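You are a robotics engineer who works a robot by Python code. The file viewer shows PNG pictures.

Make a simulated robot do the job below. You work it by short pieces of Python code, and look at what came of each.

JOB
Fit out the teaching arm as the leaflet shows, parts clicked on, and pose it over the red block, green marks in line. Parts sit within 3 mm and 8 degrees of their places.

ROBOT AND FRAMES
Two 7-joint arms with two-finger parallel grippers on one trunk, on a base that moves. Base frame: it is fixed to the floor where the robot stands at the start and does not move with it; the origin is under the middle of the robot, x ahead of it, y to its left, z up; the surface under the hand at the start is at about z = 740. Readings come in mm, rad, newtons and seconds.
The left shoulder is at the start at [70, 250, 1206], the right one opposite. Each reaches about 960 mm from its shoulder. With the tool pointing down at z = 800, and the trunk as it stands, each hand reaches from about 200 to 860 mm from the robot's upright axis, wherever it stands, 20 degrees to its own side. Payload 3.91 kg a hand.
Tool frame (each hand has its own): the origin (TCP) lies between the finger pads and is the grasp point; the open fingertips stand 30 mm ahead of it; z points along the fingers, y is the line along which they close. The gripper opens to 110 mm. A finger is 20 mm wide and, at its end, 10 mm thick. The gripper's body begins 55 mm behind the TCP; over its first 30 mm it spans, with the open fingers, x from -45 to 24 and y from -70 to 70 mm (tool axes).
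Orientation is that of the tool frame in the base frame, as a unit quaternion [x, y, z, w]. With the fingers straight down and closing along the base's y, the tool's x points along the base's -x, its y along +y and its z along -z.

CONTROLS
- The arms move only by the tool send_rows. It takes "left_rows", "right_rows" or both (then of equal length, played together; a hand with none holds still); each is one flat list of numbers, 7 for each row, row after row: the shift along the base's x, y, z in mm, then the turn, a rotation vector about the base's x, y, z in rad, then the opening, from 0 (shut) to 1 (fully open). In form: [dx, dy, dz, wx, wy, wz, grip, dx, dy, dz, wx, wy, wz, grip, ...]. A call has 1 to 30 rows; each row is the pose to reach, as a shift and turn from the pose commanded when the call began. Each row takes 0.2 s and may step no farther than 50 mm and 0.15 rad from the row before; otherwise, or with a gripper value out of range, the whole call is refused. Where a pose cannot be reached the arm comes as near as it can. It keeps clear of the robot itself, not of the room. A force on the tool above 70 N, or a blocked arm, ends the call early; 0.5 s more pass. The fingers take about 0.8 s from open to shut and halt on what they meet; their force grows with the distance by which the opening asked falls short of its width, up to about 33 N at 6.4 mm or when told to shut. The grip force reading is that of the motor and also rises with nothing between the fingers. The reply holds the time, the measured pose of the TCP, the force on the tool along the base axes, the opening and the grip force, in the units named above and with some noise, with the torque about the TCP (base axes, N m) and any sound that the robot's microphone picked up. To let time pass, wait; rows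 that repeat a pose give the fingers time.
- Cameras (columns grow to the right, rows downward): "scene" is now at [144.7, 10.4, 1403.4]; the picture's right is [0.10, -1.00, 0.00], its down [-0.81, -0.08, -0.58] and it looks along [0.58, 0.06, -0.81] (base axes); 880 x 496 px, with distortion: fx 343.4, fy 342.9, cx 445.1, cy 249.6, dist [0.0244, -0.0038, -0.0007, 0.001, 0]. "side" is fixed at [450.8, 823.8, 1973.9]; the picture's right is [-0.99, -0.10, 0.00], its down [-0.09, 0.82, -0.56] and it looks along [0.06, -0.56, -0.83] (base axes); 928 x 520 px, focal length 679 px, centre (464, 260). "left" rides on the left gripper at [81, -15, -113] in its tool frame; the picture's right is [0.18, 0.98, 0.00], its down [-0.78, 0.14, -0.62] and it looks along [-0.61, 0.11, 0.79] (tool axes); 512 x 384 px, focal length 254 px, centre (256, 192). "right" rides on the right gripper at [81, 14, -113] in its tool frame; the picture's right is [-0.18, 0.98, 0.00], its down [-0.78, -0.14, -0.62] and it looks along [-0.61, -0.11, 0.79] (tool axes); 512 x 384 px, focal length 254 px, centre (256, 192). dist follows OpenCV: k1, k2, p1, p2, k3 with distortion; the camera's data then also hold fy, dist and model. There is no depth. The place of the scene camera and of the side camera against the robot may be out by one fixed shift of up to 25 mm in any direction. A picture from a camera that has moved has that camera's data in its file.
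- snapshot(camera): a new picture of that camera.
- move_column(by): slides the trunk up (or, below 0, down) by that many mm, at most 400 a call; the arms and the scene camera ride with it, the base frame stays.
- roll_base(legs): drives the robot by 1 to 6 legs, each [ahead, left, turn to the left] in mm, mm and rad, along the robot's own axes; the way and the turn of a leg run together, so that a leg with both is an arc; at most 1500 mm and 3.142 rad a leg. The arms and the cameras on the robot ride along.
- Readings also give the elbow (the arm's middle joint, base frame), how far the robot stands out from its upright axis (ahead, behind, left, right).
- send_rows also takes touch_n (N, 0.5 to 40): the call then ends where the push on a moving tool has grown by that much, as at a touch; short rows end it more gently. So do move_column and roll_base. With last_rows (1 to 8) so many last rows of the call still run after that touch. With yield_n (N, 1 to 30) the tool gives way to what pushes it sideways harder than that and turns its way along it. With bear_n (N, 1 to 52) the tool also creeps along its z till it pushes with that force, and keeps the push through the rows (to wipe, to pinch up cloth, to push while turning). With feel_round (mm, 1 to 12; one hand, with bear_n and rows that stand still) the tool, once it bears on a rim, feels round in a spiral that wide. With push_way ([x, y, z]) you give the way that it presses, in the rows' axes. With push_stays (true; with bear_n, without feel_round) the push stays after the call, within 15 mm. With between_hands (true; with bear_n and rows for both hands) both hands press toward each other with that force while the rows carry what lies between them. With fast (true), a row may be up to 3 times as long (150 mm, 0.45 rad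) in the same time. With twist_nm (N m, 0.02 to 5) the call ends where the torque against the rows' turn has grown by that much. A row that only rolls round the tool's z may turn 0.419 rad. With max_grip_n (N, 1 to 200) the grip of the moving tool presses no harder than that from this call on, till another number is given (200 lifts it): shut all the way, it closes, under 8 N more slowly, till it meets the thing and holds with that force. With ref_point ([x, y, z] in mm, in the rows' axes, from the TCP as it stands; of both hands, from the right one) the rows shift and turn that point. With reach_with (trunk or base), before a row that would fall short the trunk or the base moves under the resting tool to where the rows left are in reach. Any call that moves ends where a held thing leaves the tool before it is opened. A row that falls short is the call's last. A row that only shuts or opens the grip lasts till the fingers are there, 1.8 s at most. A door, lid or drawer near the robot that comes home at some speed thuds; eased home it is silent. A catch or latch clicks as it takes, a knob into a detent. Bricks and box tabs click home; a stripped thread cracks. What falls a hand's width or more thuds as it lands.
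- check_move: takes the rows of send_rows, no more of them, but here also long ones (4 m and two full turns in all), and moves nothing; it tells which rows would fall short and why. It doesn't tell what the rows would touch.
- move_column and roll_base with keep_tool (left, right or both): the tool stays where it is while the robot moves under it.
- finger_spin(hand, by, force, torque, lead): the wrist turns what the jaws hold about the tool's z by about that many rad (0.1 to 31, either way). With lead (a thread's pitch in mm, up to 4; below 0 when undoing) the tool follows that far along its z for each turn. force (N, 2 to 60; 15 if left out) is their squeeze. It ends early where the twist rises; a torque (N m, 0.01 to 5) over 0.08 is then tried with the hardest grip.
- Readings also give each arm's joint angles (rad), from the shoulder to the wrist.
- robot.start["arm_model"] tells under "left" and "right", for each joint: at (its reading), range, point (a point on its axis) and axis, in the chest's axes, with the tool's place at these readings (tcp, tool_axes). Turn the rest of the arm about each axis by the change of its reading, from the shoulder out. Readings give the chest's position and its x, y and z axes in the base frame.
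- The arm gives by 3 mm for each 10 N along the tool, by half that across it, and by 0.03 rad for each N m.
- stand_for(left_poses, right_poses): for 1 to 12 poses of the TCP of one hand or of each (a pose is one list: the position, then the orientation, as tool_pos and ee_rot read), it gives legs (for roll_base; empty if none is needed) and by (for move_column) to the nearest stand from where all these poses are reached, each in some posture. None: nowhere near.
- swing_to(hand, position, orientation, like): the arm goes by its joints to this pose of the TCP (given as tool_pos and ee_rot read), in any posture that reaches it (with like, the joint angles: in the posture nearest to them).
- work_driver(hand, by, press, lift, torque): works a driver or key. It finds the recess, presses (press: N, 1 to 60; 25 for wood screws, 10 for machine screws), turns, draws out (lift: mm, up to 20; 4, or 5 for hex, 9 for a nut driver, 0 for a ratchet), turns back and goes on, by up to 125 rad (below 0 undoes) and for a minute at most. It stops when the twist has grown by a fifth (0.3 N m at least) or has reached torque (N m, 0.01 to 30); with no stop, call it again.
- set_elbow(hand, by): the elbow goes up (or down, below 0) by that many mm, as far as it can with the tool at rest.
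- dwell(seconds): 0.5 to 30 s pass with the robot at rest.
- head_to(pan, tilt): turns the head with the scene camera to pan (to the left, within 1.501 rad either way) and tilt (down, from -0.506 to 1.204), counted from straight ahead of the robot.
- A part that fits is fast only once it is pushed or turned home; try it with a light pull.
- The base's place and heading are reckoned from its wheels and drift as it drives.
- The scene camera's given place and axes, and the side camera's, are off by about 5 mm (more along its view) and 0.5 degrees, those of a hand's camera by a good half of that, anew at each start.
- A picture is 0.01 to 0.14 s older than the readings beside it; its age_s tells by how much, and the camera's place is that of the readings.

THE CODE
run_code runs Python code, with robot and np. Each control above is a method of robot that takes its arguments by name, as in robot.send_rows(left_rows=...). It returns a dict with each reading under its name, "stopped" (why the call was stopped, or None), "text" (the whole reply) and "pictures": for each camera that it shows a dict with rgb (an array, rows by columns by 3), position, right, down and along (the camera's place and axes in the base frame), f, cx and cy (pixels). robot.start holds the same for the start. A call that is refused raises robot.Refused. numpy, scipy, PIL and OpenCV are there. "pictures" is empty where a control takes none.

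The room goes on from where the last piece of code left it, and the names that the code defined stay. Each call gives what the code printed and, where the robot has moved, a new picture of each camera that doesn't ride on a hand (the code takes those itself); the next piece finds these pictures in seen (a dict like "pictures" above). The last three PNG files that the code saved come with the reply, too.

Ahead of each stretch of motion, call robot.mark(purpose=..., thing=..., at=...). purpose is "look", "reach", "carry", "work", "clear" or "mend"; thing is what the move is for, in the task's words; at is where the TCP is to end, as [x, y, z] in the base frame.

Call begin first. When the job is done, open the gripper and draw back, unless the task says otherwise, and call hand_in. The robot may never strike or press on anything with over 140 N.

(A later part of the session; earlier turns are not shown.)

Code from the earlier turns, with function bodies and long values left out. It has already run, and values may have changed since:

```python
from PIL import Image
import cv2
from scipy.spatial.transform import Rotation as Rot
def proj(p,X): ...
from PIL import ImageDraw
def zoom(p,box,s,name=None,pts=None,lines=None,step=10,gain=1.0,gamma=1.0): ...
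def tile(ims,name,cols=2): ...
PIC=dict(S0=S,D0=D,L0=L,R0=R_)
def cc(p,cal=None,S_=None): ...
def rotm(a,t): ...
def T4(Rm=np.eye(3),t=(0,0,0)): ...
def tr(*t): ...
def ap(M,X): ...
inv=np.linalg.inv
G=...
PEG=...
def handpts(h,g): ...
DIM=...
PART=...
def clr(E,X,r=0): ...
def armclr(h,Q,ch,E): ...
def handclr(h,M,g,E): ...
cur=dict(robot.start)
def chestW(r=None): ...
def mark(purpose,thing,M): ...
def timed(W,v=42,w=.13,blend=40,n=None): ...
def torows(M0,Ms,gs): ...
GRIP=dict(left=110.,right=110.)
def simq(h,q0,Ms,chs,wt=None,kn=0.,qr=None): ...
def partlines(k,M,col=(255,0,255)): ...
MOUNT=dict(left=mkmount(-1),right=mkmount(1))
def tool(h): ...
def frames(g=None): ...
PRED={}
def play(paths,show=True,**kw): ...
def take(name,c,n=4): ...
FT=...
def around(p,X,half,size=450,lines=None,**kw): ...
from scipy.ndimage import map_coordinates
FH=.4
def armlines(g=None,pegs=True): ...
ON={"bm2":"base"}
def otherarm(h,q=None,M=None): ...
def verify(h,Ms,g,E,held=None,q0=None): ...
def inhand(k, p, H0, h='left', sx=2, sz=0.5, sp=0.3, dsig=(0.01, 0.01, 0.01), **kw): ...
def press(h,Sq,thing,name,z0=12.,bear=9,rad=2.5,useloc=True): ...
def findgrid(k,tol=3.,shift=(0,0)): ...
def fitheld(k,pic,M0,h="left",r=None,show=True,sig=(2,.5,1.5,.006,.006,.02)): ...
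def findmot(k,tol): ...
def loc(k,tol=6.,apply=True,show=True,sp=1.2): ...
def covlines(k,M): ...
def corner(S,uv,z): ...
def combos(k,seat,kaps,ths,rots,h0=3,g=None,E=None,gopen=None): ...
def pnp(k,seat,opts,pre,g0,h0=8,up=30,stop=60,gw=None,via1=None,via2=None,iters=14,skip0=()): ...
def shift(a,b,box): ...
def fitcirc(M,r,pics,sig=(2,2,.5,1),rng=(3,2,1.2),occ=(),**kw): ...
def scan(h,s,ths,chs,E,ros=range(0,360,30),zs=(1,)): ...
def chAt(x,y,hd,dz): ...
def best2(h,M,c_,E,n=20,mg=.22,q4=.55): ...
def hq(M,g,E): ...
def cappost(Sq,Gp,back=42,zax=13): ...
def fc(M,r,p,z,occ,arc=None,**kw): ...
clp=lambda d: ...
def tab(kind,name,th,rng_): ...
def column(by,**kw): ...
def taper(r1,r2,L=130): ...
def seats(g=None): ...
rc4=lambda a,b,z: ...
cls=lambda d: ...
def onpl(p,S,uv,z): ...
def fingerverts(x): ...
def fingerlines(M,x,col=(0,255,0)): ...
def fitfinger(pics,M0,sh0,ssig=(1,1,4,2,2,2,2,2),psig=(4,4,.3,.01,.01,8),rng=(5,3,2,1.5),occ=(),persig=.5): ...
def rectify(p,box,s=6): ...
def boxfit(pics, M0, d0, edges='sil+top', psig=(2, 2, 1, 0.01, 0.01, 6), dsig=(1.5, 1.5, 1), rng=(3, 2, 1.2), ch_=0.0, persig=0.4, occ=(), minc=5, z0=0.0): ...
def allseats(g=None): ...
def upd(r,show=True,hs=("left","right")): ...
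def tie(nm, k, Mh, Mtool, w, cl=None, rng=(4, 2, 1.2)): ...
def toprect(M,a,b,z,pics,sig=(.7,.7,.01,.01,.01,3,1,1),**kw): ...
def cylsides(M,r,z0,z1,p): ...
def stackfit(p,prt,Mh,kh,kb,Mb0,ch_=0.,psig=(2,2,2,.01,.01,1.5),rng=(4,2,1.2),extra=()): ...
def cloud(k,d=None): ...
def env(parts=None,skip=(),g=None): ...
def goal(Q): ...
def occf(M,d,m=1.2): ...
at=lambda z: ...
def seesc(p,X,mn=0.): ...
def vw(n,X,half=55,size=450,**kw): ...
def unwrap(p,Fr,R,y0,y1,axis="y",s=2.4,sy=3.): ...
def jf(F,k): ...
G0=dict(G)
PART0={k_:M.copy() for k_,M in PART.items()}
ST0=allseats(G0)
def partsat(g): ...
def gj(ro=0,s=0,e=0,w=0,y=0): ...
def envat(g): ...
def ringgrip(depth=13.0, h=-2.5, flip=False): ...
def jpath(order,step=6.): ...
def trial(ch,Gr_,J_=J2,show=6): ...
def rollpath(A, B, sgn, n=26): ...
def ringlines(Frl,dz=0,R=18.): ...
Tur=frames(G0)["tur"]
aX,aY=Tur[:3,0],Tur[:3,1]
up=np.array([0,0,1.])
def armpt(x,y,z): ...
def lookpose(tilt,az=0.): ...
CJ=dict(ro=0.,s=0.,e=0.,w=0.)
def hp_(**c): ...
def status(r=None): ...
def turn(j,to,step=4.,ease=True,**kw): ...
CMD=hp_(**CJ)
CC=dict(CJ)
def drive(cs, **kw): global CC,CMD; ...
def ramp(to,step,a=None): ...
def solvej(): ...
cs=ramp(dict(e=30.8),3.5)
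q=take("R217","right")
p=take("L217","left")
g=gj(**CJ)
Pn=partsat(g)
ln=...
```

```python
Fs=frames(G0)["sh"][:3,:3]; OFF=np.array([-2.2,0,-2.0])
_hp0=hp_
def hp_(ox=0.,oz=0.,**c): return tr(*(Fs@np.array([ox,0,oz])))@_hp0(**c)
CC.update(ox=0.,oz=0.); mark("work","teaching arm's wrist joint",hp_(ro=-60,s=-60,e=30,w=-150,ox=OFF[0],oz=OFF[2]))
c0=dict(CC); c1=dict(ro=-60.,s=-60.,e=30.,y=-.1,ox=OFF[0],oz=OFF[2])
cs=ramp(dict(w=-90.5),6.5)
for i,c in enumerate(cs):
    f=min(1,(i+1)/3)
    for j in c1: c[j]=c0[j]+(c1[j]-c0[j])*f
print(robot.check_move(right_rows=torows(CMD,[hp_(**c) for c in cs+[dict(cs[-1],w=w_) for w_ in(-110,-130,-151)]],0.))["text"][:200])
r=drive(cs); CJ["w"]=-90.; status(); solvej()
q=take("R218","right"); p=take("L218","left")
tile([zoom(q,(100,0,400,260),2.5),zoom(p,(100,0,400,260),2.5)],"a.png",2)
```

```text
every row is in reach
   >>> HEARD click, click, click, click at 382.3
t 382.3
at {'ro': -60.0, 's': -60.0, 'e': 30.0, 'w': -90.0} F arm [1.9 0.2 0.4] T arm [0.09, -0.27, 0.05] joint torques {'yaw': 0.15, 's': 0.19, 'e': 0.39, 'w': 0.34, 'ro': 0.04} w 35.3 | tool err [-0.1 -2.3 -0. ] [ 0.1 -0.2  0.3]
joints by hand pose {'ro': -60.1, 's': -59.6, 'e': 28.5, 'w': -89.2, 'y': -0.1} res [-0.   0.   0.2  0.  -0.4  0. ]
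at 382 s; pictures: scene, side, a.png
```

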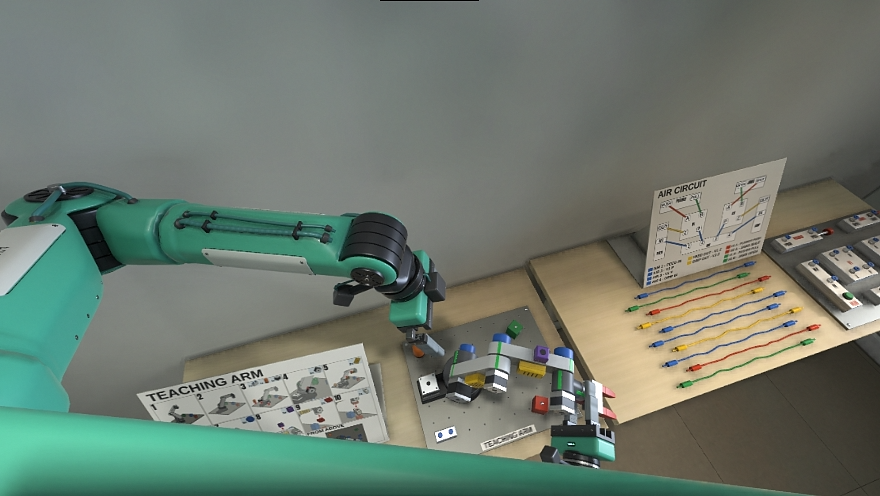

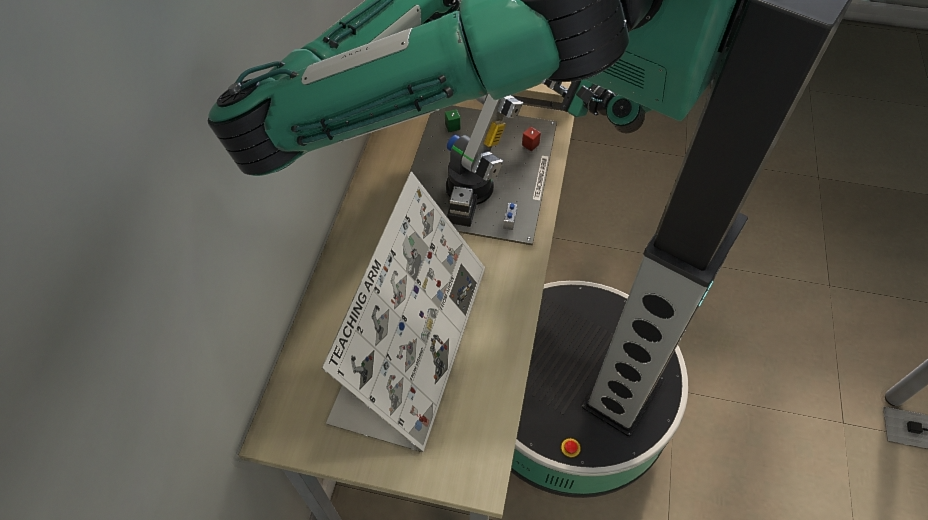

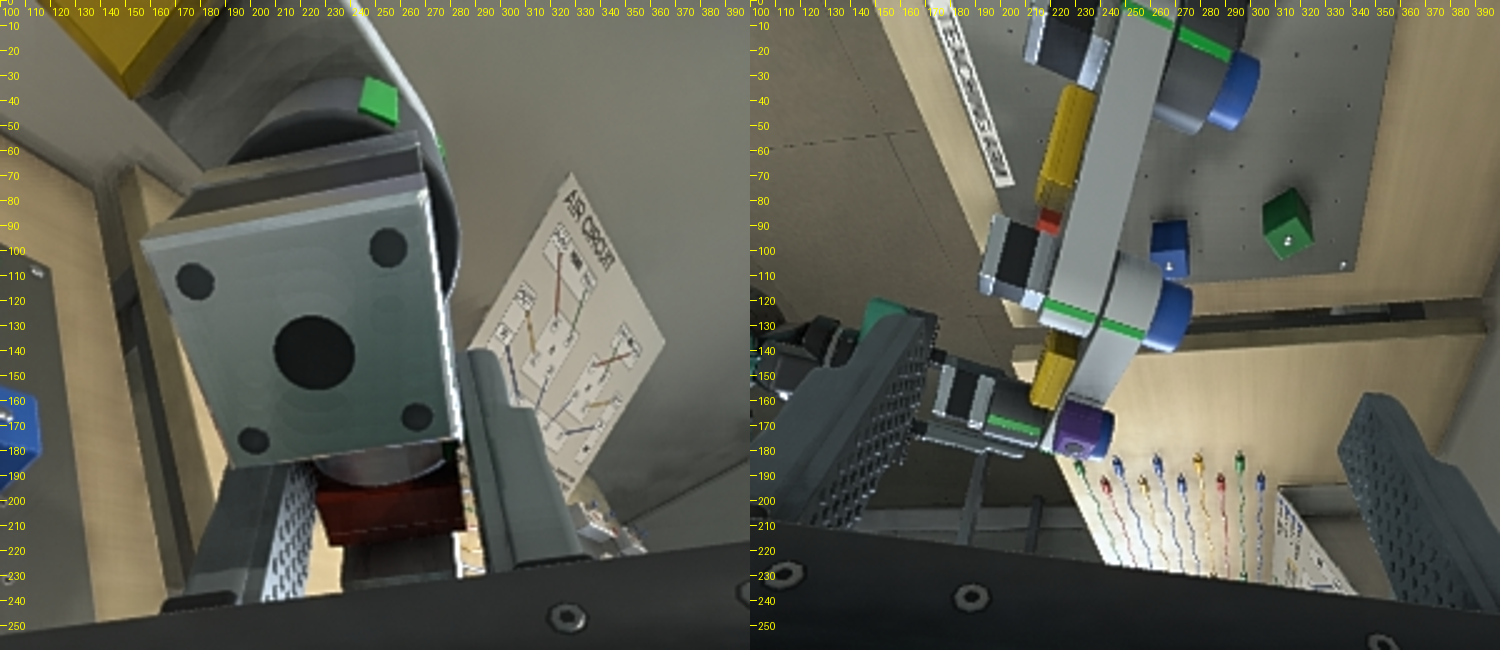

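```python
cs=ramp(dict(w=-150.3),6.)
r=drive(cs); CJ["w"]=-150.; status(); solvej()
q=take("R219","right"); p=take("L219","left"); s_=take("S219","scene")
tile([zoom(q,(100,0,400,260),2.5),zoom(p,(140,0,340,200),3.25),zoom(s_,(400,300,620,470),3.4)],"a.png",3)
```

```text
>>> HEARD click, click at 385.0
t 385.0
at {'ro': -60.0, 's': -60.0, 'e': 30.0, 'w': -150.0} F arm [ 2.4 -0.4  0.2] T arm [0.1, -0.09, 0.04] joint torques {'yaw': 0.04, 's': -0.04, 'e': 0.24, 'w': 0.21, 'ro': -0.07} w 35.3 | tool err [-3.1 -1.  -1. ] [-0.  -0.3  0.3]
joints by hand pose {'ro': -60.3, 's': -59.7, 'e': 28.1, 'w': -148.7, 'y': -0.3} res [ 0.  -0.  -0.   0.  -0.7  0. ]
at 385 s; pictures: scene, side
```

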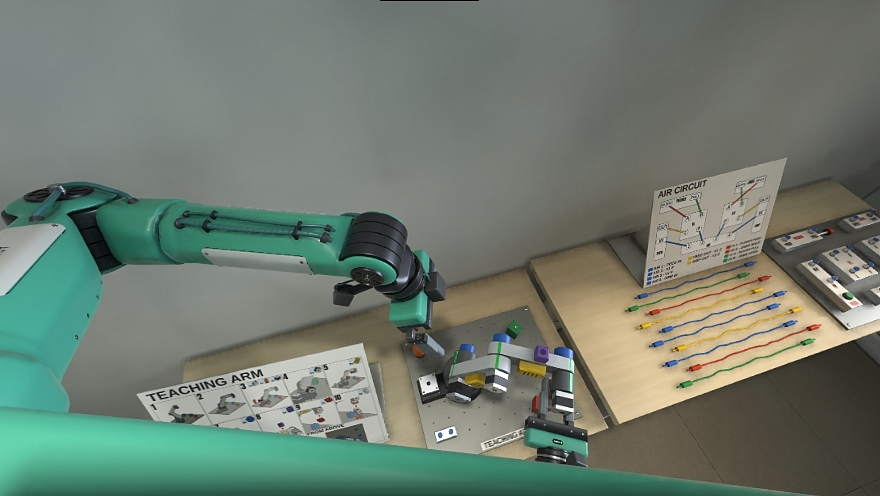

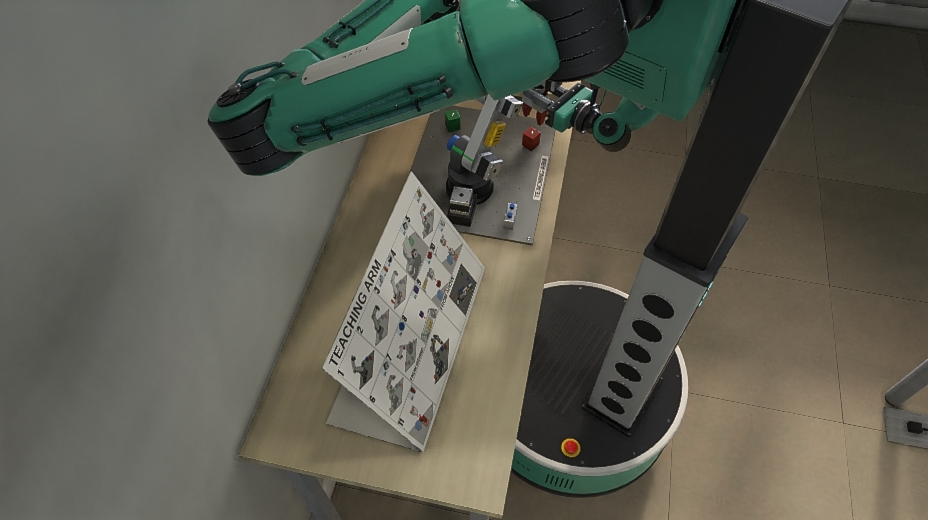

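```python
zoom(q,(0,0,512,300),2.5).save("a.png")
tile([zoom(p,(230,0,310,50),9),zoom(p,(200,100,280,150),9),zoom(p,(170,145,250,195),9),zoom(s_,(500,330,600,420),5)],"b.png",2)
```

```text
at 385 s; pictures: a.png, b.png
```

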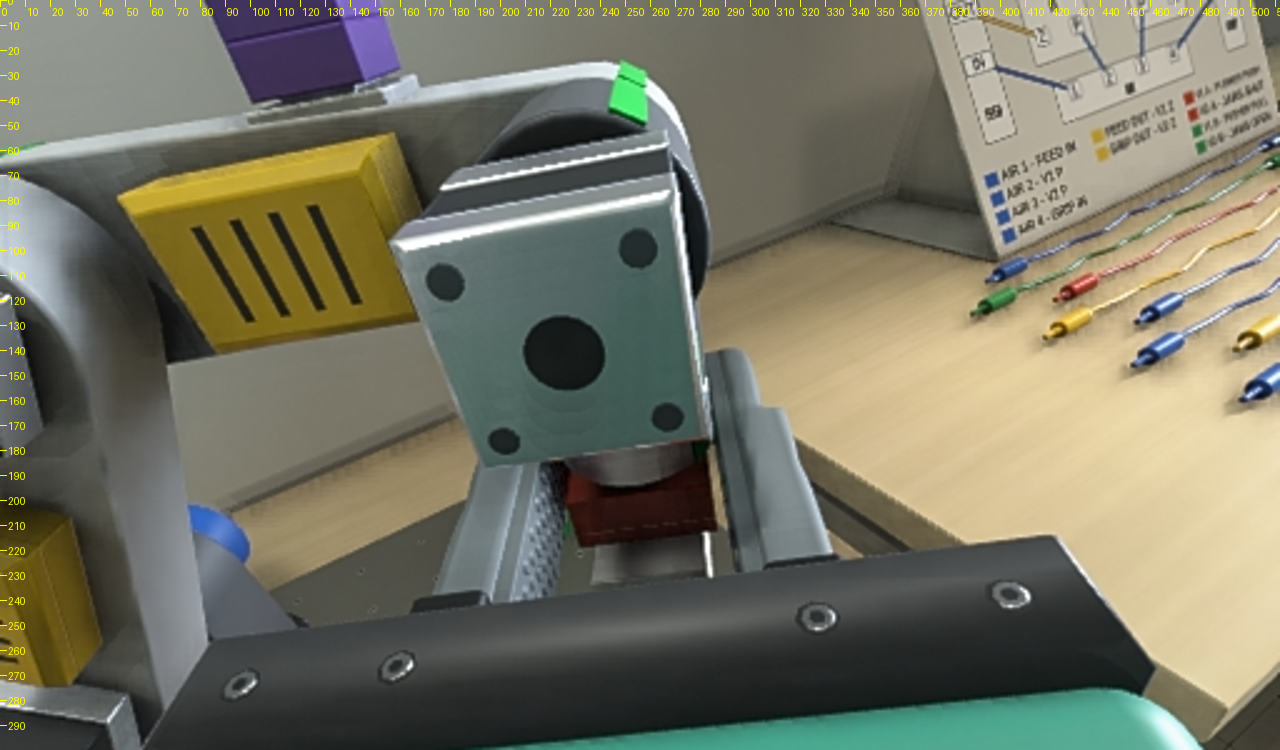

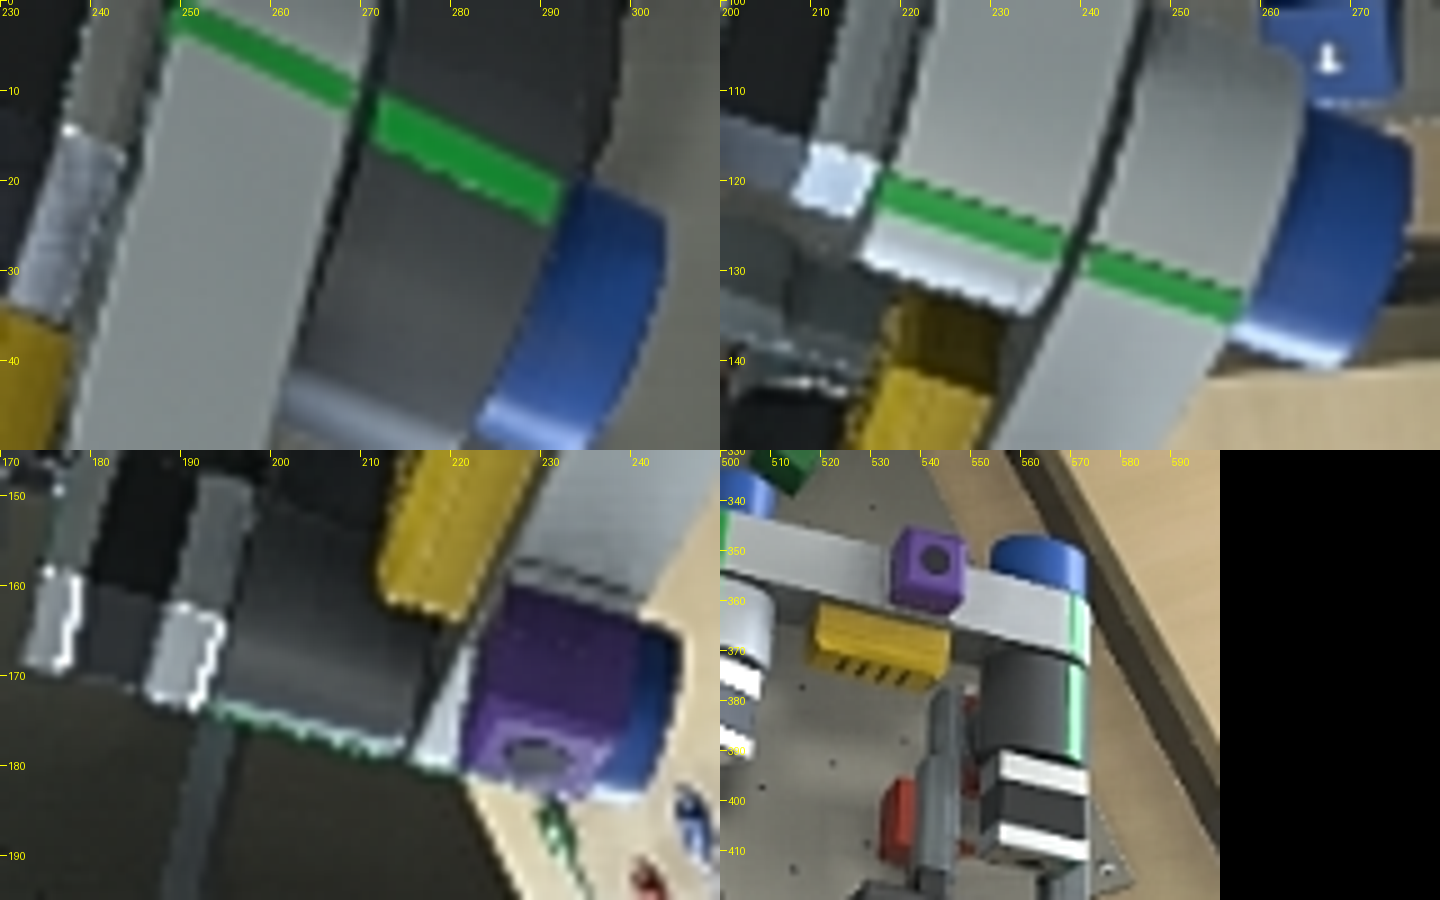

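```python
gF=gj(**CJ); FF=frames(gF); Sh=FF["sh"]
def ortho(p,y,box,s=4):
    x0,z0,x1,z1=box; xs=np.arange(x0,x1,1/s); zs=np.arange(z1,z0,-1/s); X,Z=np.meshgrid(xs,zs); P=ap(Sh,np.c_[X.ravel(),np.full(X.size,y),Z.ravel()])
    u=proj(p,P)-.5; return cv2.remap(p["rgb"],u[:,0].reshape(X.shape).astype(np.float32),u[:,1].reshape(X.shape).astype(np.float32),cv2.INTER_CUBIC)
def lineang(p,a_,b_,y,w=4.):
    # direction of a straight edge near a-b (arm X,Z) in the plane y
    a_,b_=np.array(a_,float),np.array(b_,float); t=(b_-a_)/np.linalg.norm(b_-a_); n=np.array([-t[1],t[0]]); s=np.linspace(0,np.linalg.norm(b_-a_),40); o=np.arange(-w,w,.1)
    P=a_+s[:,None,None]*t+o[None,:,None]*n; u=proj(p,ap(Sh,np.c_[P[...,0].ravel(),np.full(P[...,0].size,y),P[...,1].ravel()]))-.5
    im=cv2.GaussianBlur(p["rgb"].astype(np.float32),(0,0),.7); v=np.stack([map_coordinates(im[...,c],[u[:,1],u[:,0]],order=1) for c in range(3)],-1).reshape(len(s),len(o),3)
    g=np.linalg.norm(v[:,6:]-v[:,:-6],axis=-1); e=o[3:-3][g.argmax(1)]; c=np.polyfit(s,e,1)
    for _ in range(3): m=np.abs(e-np.polyval(c,s))<max(.25,2*np.median(np.abs(e-np.polyval(c,s)))); c=np.polyfit(s[m],e[m],1)
    return round(float(np.degrees(np.arctan2(t[1],t[0])+np.arctan(c[0]))),2),round(float(np.polyval(c,s.mean())),1),int(m.sum())
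tile([Image.fromarray(ortho(q,y,(20,20,240,180),3.6)) for y in(2,-12,-29,-72.5)],"a.png",2)
```

```text
at 385 s; pictures: a.png
```

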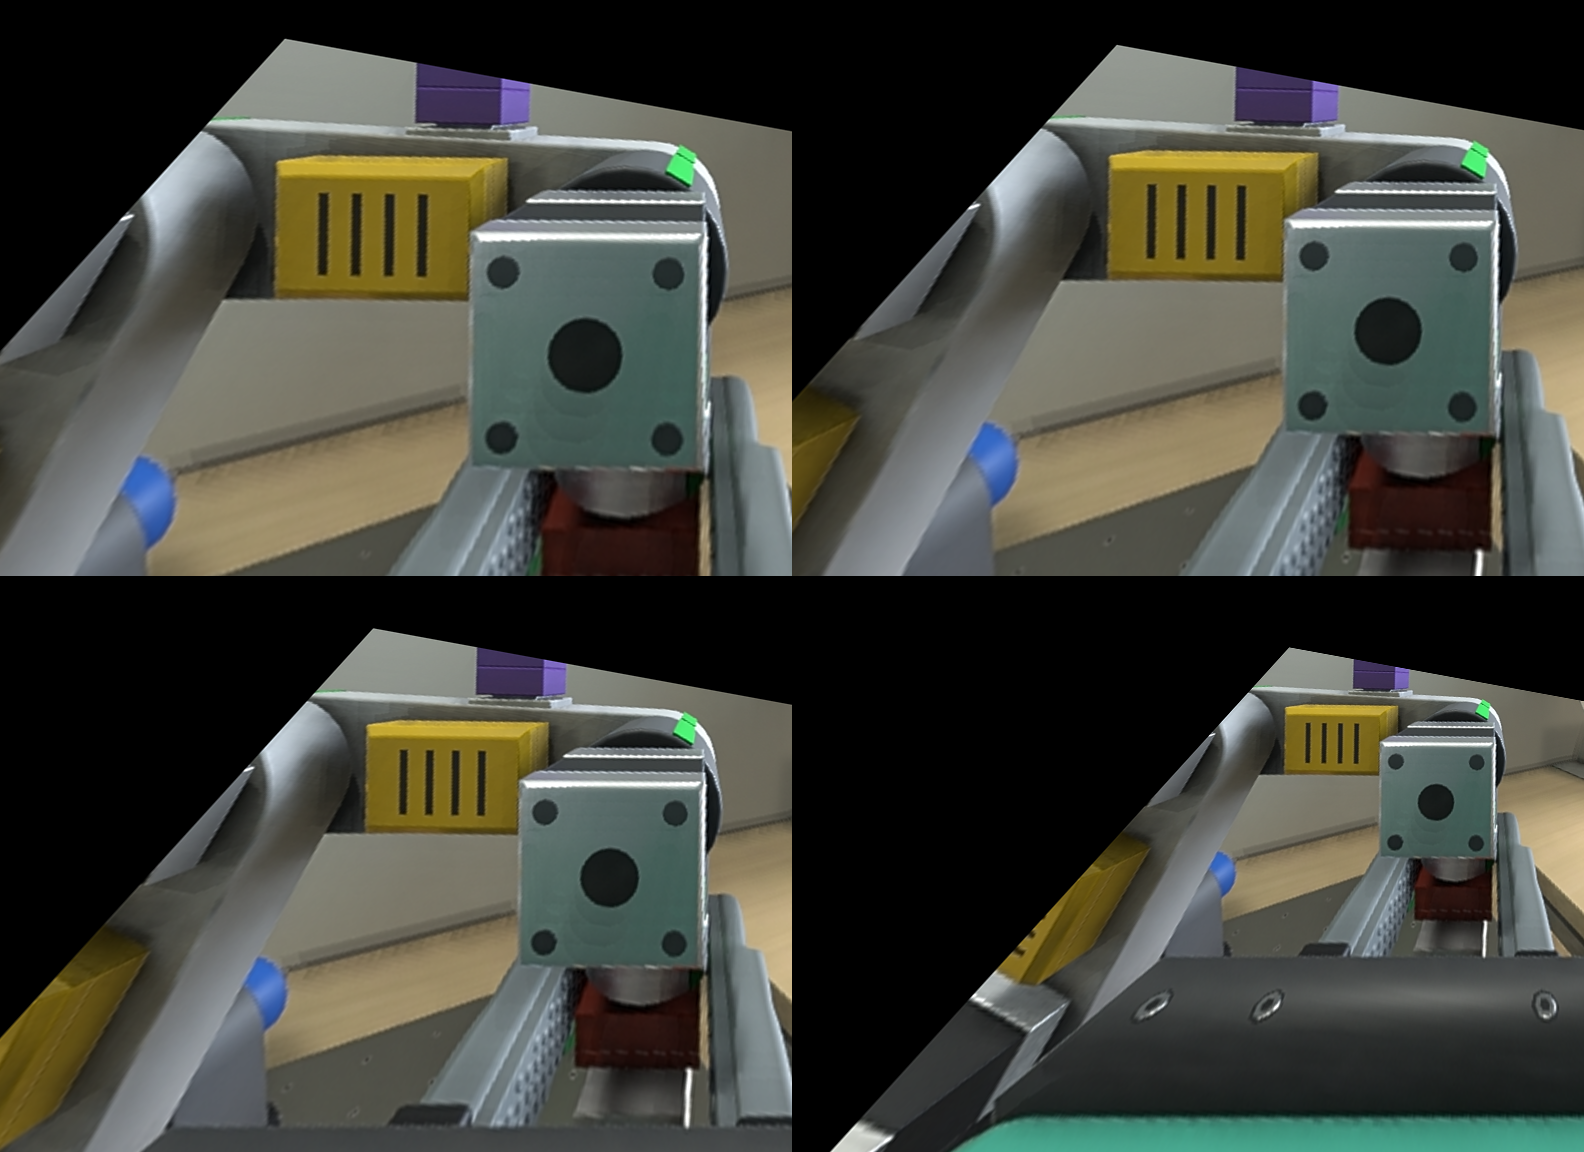

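```python
px=lambda u,v:(20+u/3.6,180-v/3.6)
print("cover top edge",lineang(q,px(290,174),px(460,177),2,w=2))
print("cover bottom",lineang(q,px(290,297),px(460,299),2,w=2))
print("slot 1",lineang(q,px(318,197),px(317,270),2,w=1.2),"slot 4",lineang(q,px(418,199),px(417,272),2,w=1.2))
print("motor left",lineang(q,px(472,250),px(471,455),2,w=2),"bottom",lineang(q,px(480,466),px(550,467),2,w=2))
print("upper arm lower edge",lineang(q,px(215,312),px(130,460),2,w=3))
print("FH",FH)
Pn=partsat(gF)
Image.fromarray(ortho(q,4,(120,135,180,165),18)).save("a.png")
```

```text
cover top edge (-0.67, -0.0, 40)
cover bottom (-0.75, -0.4, 40)
slot 1 (-90.71, 0.2, 40) slot 4 (-90.97, -0.1, 39)
motor left (-89.37, -0.1, 33) bottom (-4.59, -0.4, 36)
upper arm lower edge (-117.9, 0.7, 32)
FH 0.4
at 385 s; pictures: a.png
```

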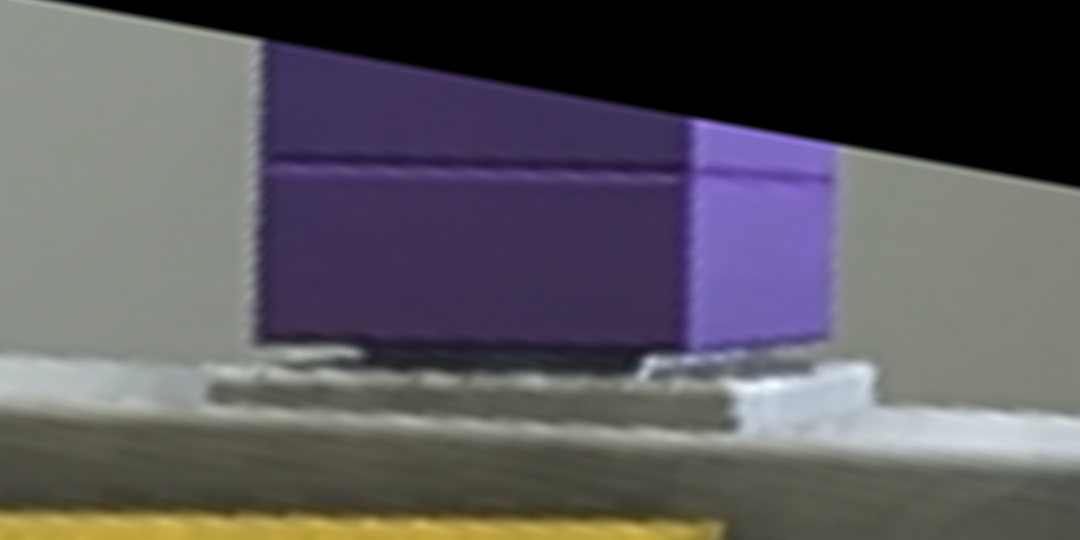

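```python
Xp=ap(ST0["pur"],[0,0,10])
ims=[]
for n in ("L81","L82","L85","L87","L88","L92","L99","L210"):
    im=around(cc(PIC[n]),Xp,30,size=400,gamma=.8); ImageDraw.Draw(im).text((200,20),n,fill=(255,0,255)); ims.append(im)
tile(ims,"a.png",4)
ims=[]
for n in ("R76","R80","R81","R82","R83","R86","R87","R88","R89","R92","R210","R214"):
    im=around(cc(PIC[n]),Xp,30,size=380,gamma=.8); ImageDraw.Draw(im).text((200,20),n,fill=(255,0,255)); ims.append(im)
tile(ims,"b.png",4)
print({k_:(inv(ST0[ON[k_]])@PART0[k_])[:3,3].round(1).tolist() for k_ in PART0}, DIM["pur"], PEG["pur"], FT["pur"])
```

```text
{'bm1': [0.4, -0.1, 1.2], 'bm2': [-0.2, -0.0, 0.4], 'sm1': [-0.0, -0.7, 0.5], 'sm2': [0.4, -0.6, 0.5], 'lamp': [0.0, 0.0, 0.0], 'sw': [0.0, 0.0, 1.0], 'y1': [0.1, -0.1, 1.9], 'y2': [0.7, 0.5, 0.5], 'cap1': [0.0, 0.0, 1.5], 'cap2': [-0.0, 0.0, 1.0], 'cap3': [-0.0, 0.0, 0.7], 'pur': [0.0, 0.0, 0.7], 'fl': [0.0, 0.0, 0.8], 'wh': [0.0, 0.0, 0.5], 'f1': [0.7, 0.6, 1.8], 'f2': [0.9, 1.2, 2.3]} (24, 24, 26) (8, 8) (16, 16)
at 385 s; pictures: a.png, b.png
```

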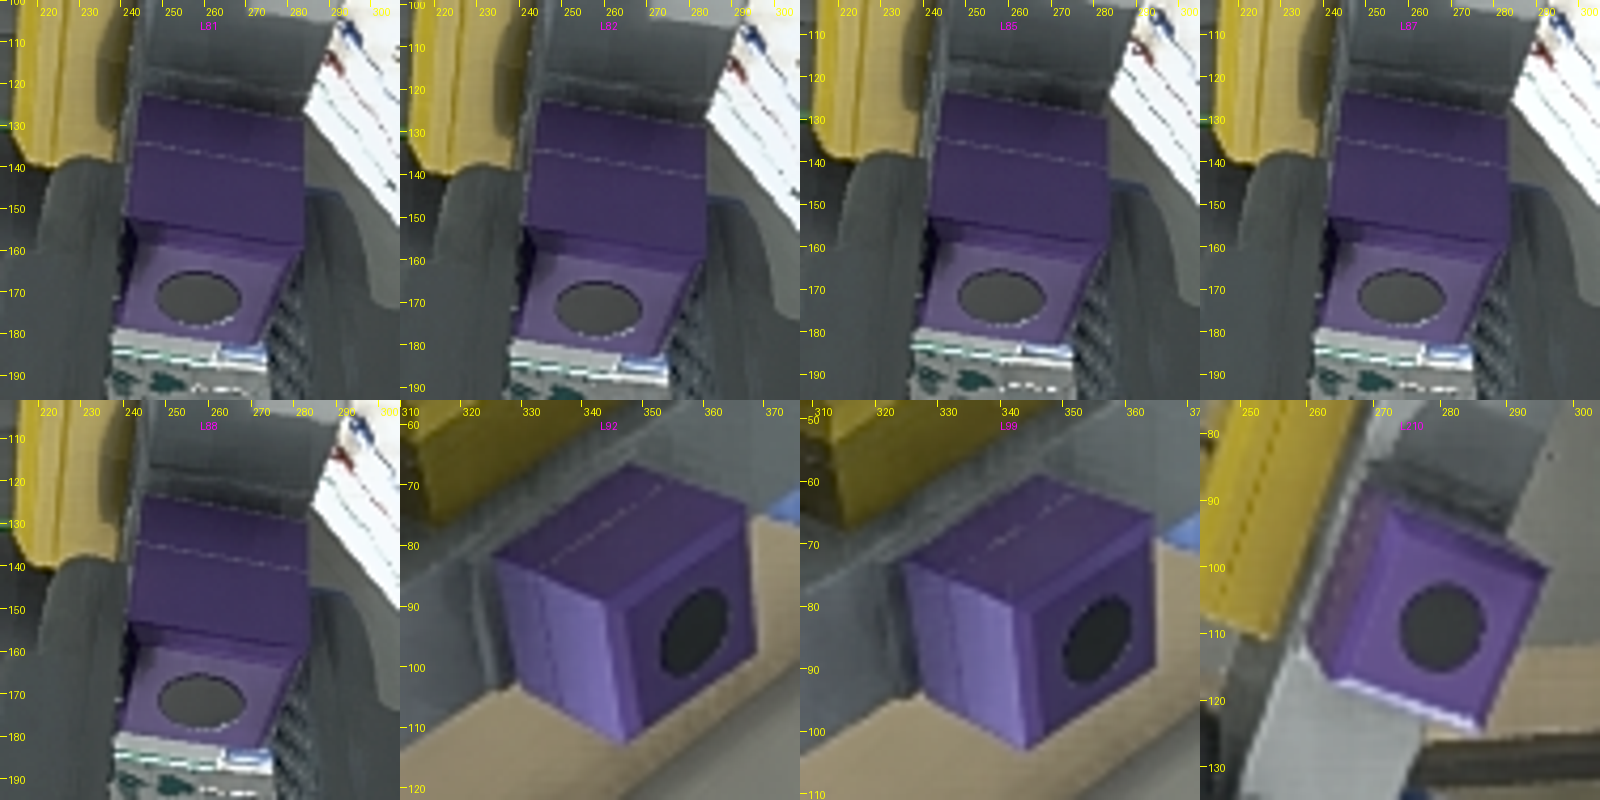

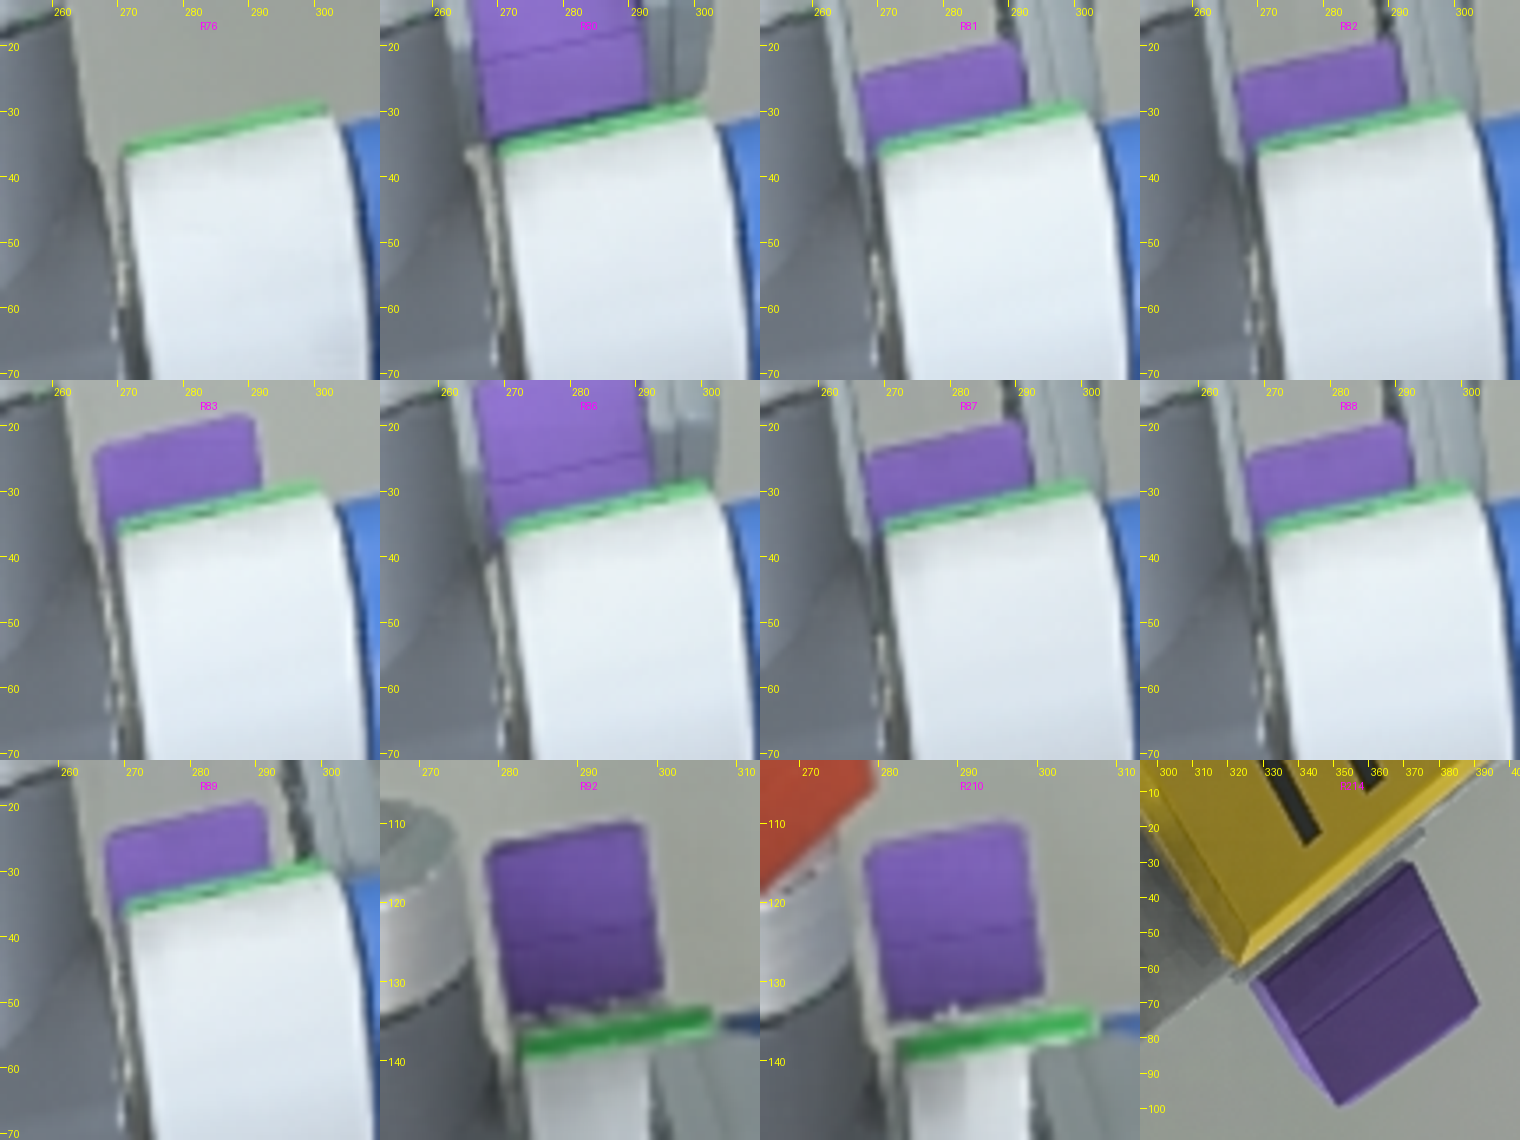

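```python
G.update(gF); PART.update(partsat(gF)); ER=env(); ER.update(otherarm("right")); M0=tool("right"); ch=chestW()
def rightpose(x,y,z,yaw,pitch=0):
    zt=rotm(up,np.radians(yaw))@aY; zt=zt*np.cos(np.radians(pitch))-up*np.sin(np.radians(pitch)); xt=up-zt*(zt@up); xt/=np.linalg.norm(xt); return T4(np.c_[xt,np.cross(zt,xt),zt],armpt(x,y,z))
print(ap(inv(Tur),M0[:3,3]).round(1),M0[2,3], (Tur[:3,:3].T@M0[:3,:3]).round(2))
for x,y,z,yw in((260,-150,930,20),(280,-150,935,25),(280,-170,935,25)):
    ME=rightpose(x,y,z,yw); W=[M0,M0@tr(0,0,-70),ME]; rows=timed(W,v=32,blend=35)
    verify("right",rows,60,ER); Q,bad=simq("right",cur["right_joint angles"],rows,ch); print("  self",armclr("right",Q,ch,ER)[1].min().round(),handclr("right",ME,110,ER),robot.check_move(right_rows=torows(M0,rows,60))["text"][:120])
    c=ME@MOUNT["right"]; P_=np.array([ap(FF["tur"],[0,-50,56]),ap(FF["sh"],[0,-29,0]),ap(FF["fo"],[0,0,26]),ap(FF["roll"],[0,0,-14]),ap(FF["roll"],[0,0,90]),[411.5,-375.4,790]]); v=(P_-c[:3,3])@c[:3,:3]
    print("  ",(v[:,:2]/v[:,2:]*254+[256,192]).round(0).tolist())
```

```text
[198.8 -33.7 180.1] 927.0963943499715 [[ 0.  1. -0.]
 [ 0.  0.  1.]
 [ 1. -0. -0.]]
verify n 7 fing (10.8, 'wr', 0) body (30.3, 'sm2', 0) held None arm 151 0 miss 0.1 q [-0.3, 0.81, -1.26, 1.57, 1.2, 1.34, 2.45]
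  self 253.0 ((71.1, 'sm2'), (137.8, 'sm2')) every row is in reach
   [[134.0, 199.0], [126.0, 161.0], [126.0, 31.0], [242.0, 89.0], [260.0, 176.0], [267.0, 204.0]]
verify n 8 fing (10.7, 'wr', 0) body (29.7, 'sm2', 0) held None arm 151 0 miss 0.1 q [-0.29, 0.88, -1.29, 1.58, 1.15, 1.32, 2.51]
  self 254.0 ((75.0, 'sm2'), (143.8, 'sm2')) every row is in reach
   [[141.0, 191.0], [135.0, 155.0], [135.0, 34.0], [238.0, 92.0], [256.0, 176.0], [264.0, 204.0]]
verify n 8 fing (10.7, 'wr', 0) body (30.0, 'sm2', 0) held None arm 151 0 miss 0.1 q [-0.31, 0.87, -1.3, 1.57, 1.13, 1.35, 2.5]
  self 254.0 ((94.6, 'sm2'), (163.2, 'sm2')) every row is in reach
   [[150.0, 183.0], [144.0, 148.0], [148.0, 31.0], [247.0, 85.0], [263.0, 167.0], [269.0, 194.0]]
at 385 s; pictures: scene, side
```

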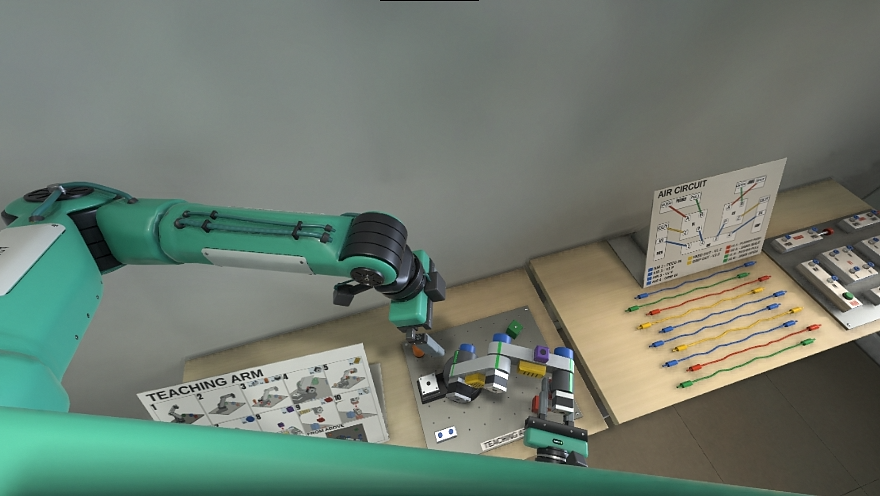

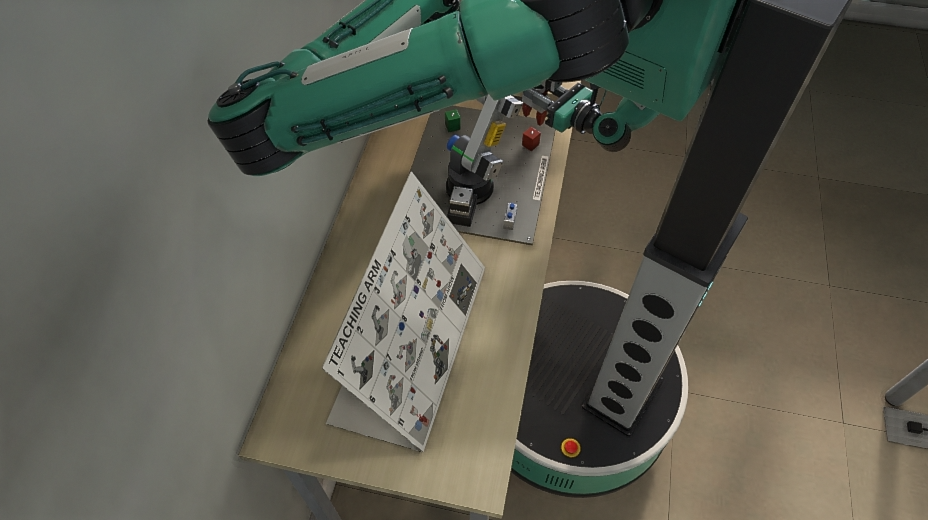

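```python
ME=rightpose(285,-180,925,33)
mark("clear","teaching arm",ME)
r=robot.send_rows(right_rows=[0,0,0,0,0,0,58/110]); PRED["right"]=(None,0); GRIP["right"]=58; upd(r,True,("right",))
p=take("L220","left"); print("shift of elbow, wrist in left picture",shift("L219","L220",(215,110,275,140)),shift("L219","L220",(175,155,245,185)))
M0=tool("right"); rows=timed([M0,M0@tr(0,0,-75),ME],v=32,blend=35); n=len(rows)
gs=list(np.interp(np.arange(n),[2,n-2],[58,110])); print([min(clr(ER,ap(M,P_))[0] for P_ in handpts("right",g_)) for M,g_ in zip(rows,gs)])
r=play({"right":(rows,gs)})
q=take("R221","right"); p=take("L221","left"); s_=take("S221","scene"); d_=take("D221","side")
zoom(q,(100,0,400,250),4.5).save("a.png"); zoom(p,(140,0,340,200),4.5).save("b.png")
```

```text
t 385.8 stopped: None {'left_mean force': [0.05, -0.15, -0.23], 'right_mean force': [-1.07, -0.03, -0.61]}
  right [ 402.9 -364.   929.1] F [0.2, 0.0, -0.2] T [0.01, 0.0, 0.01] w 58.5 0.1 q [-0.21, 0.56, -1.08, 1.56, 1.46, 1.31, 2.2]
shift of elbow, wrist in left picture [-0.2  0.3] [-0.2  0.2]
[8.4, 10.6, 25.5, 33.4, 50.9, 71.1, 93.5, 109.7, 115.2]
t 388.0 stopped: None {}
  right [ 231.6 -346.9  924.4] F [0.1, -0.3, 0.0] T [0.0, -0.02, 0.02] w 109.7 0.0 q [-0.28, 0.9, -1.35, 1.51, 1.02, 1.33, 2.6]
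  err right [-0.6  0.1 -0.6] 0.4
at 388 s; pictures: scene, side, a.png, b.png
```

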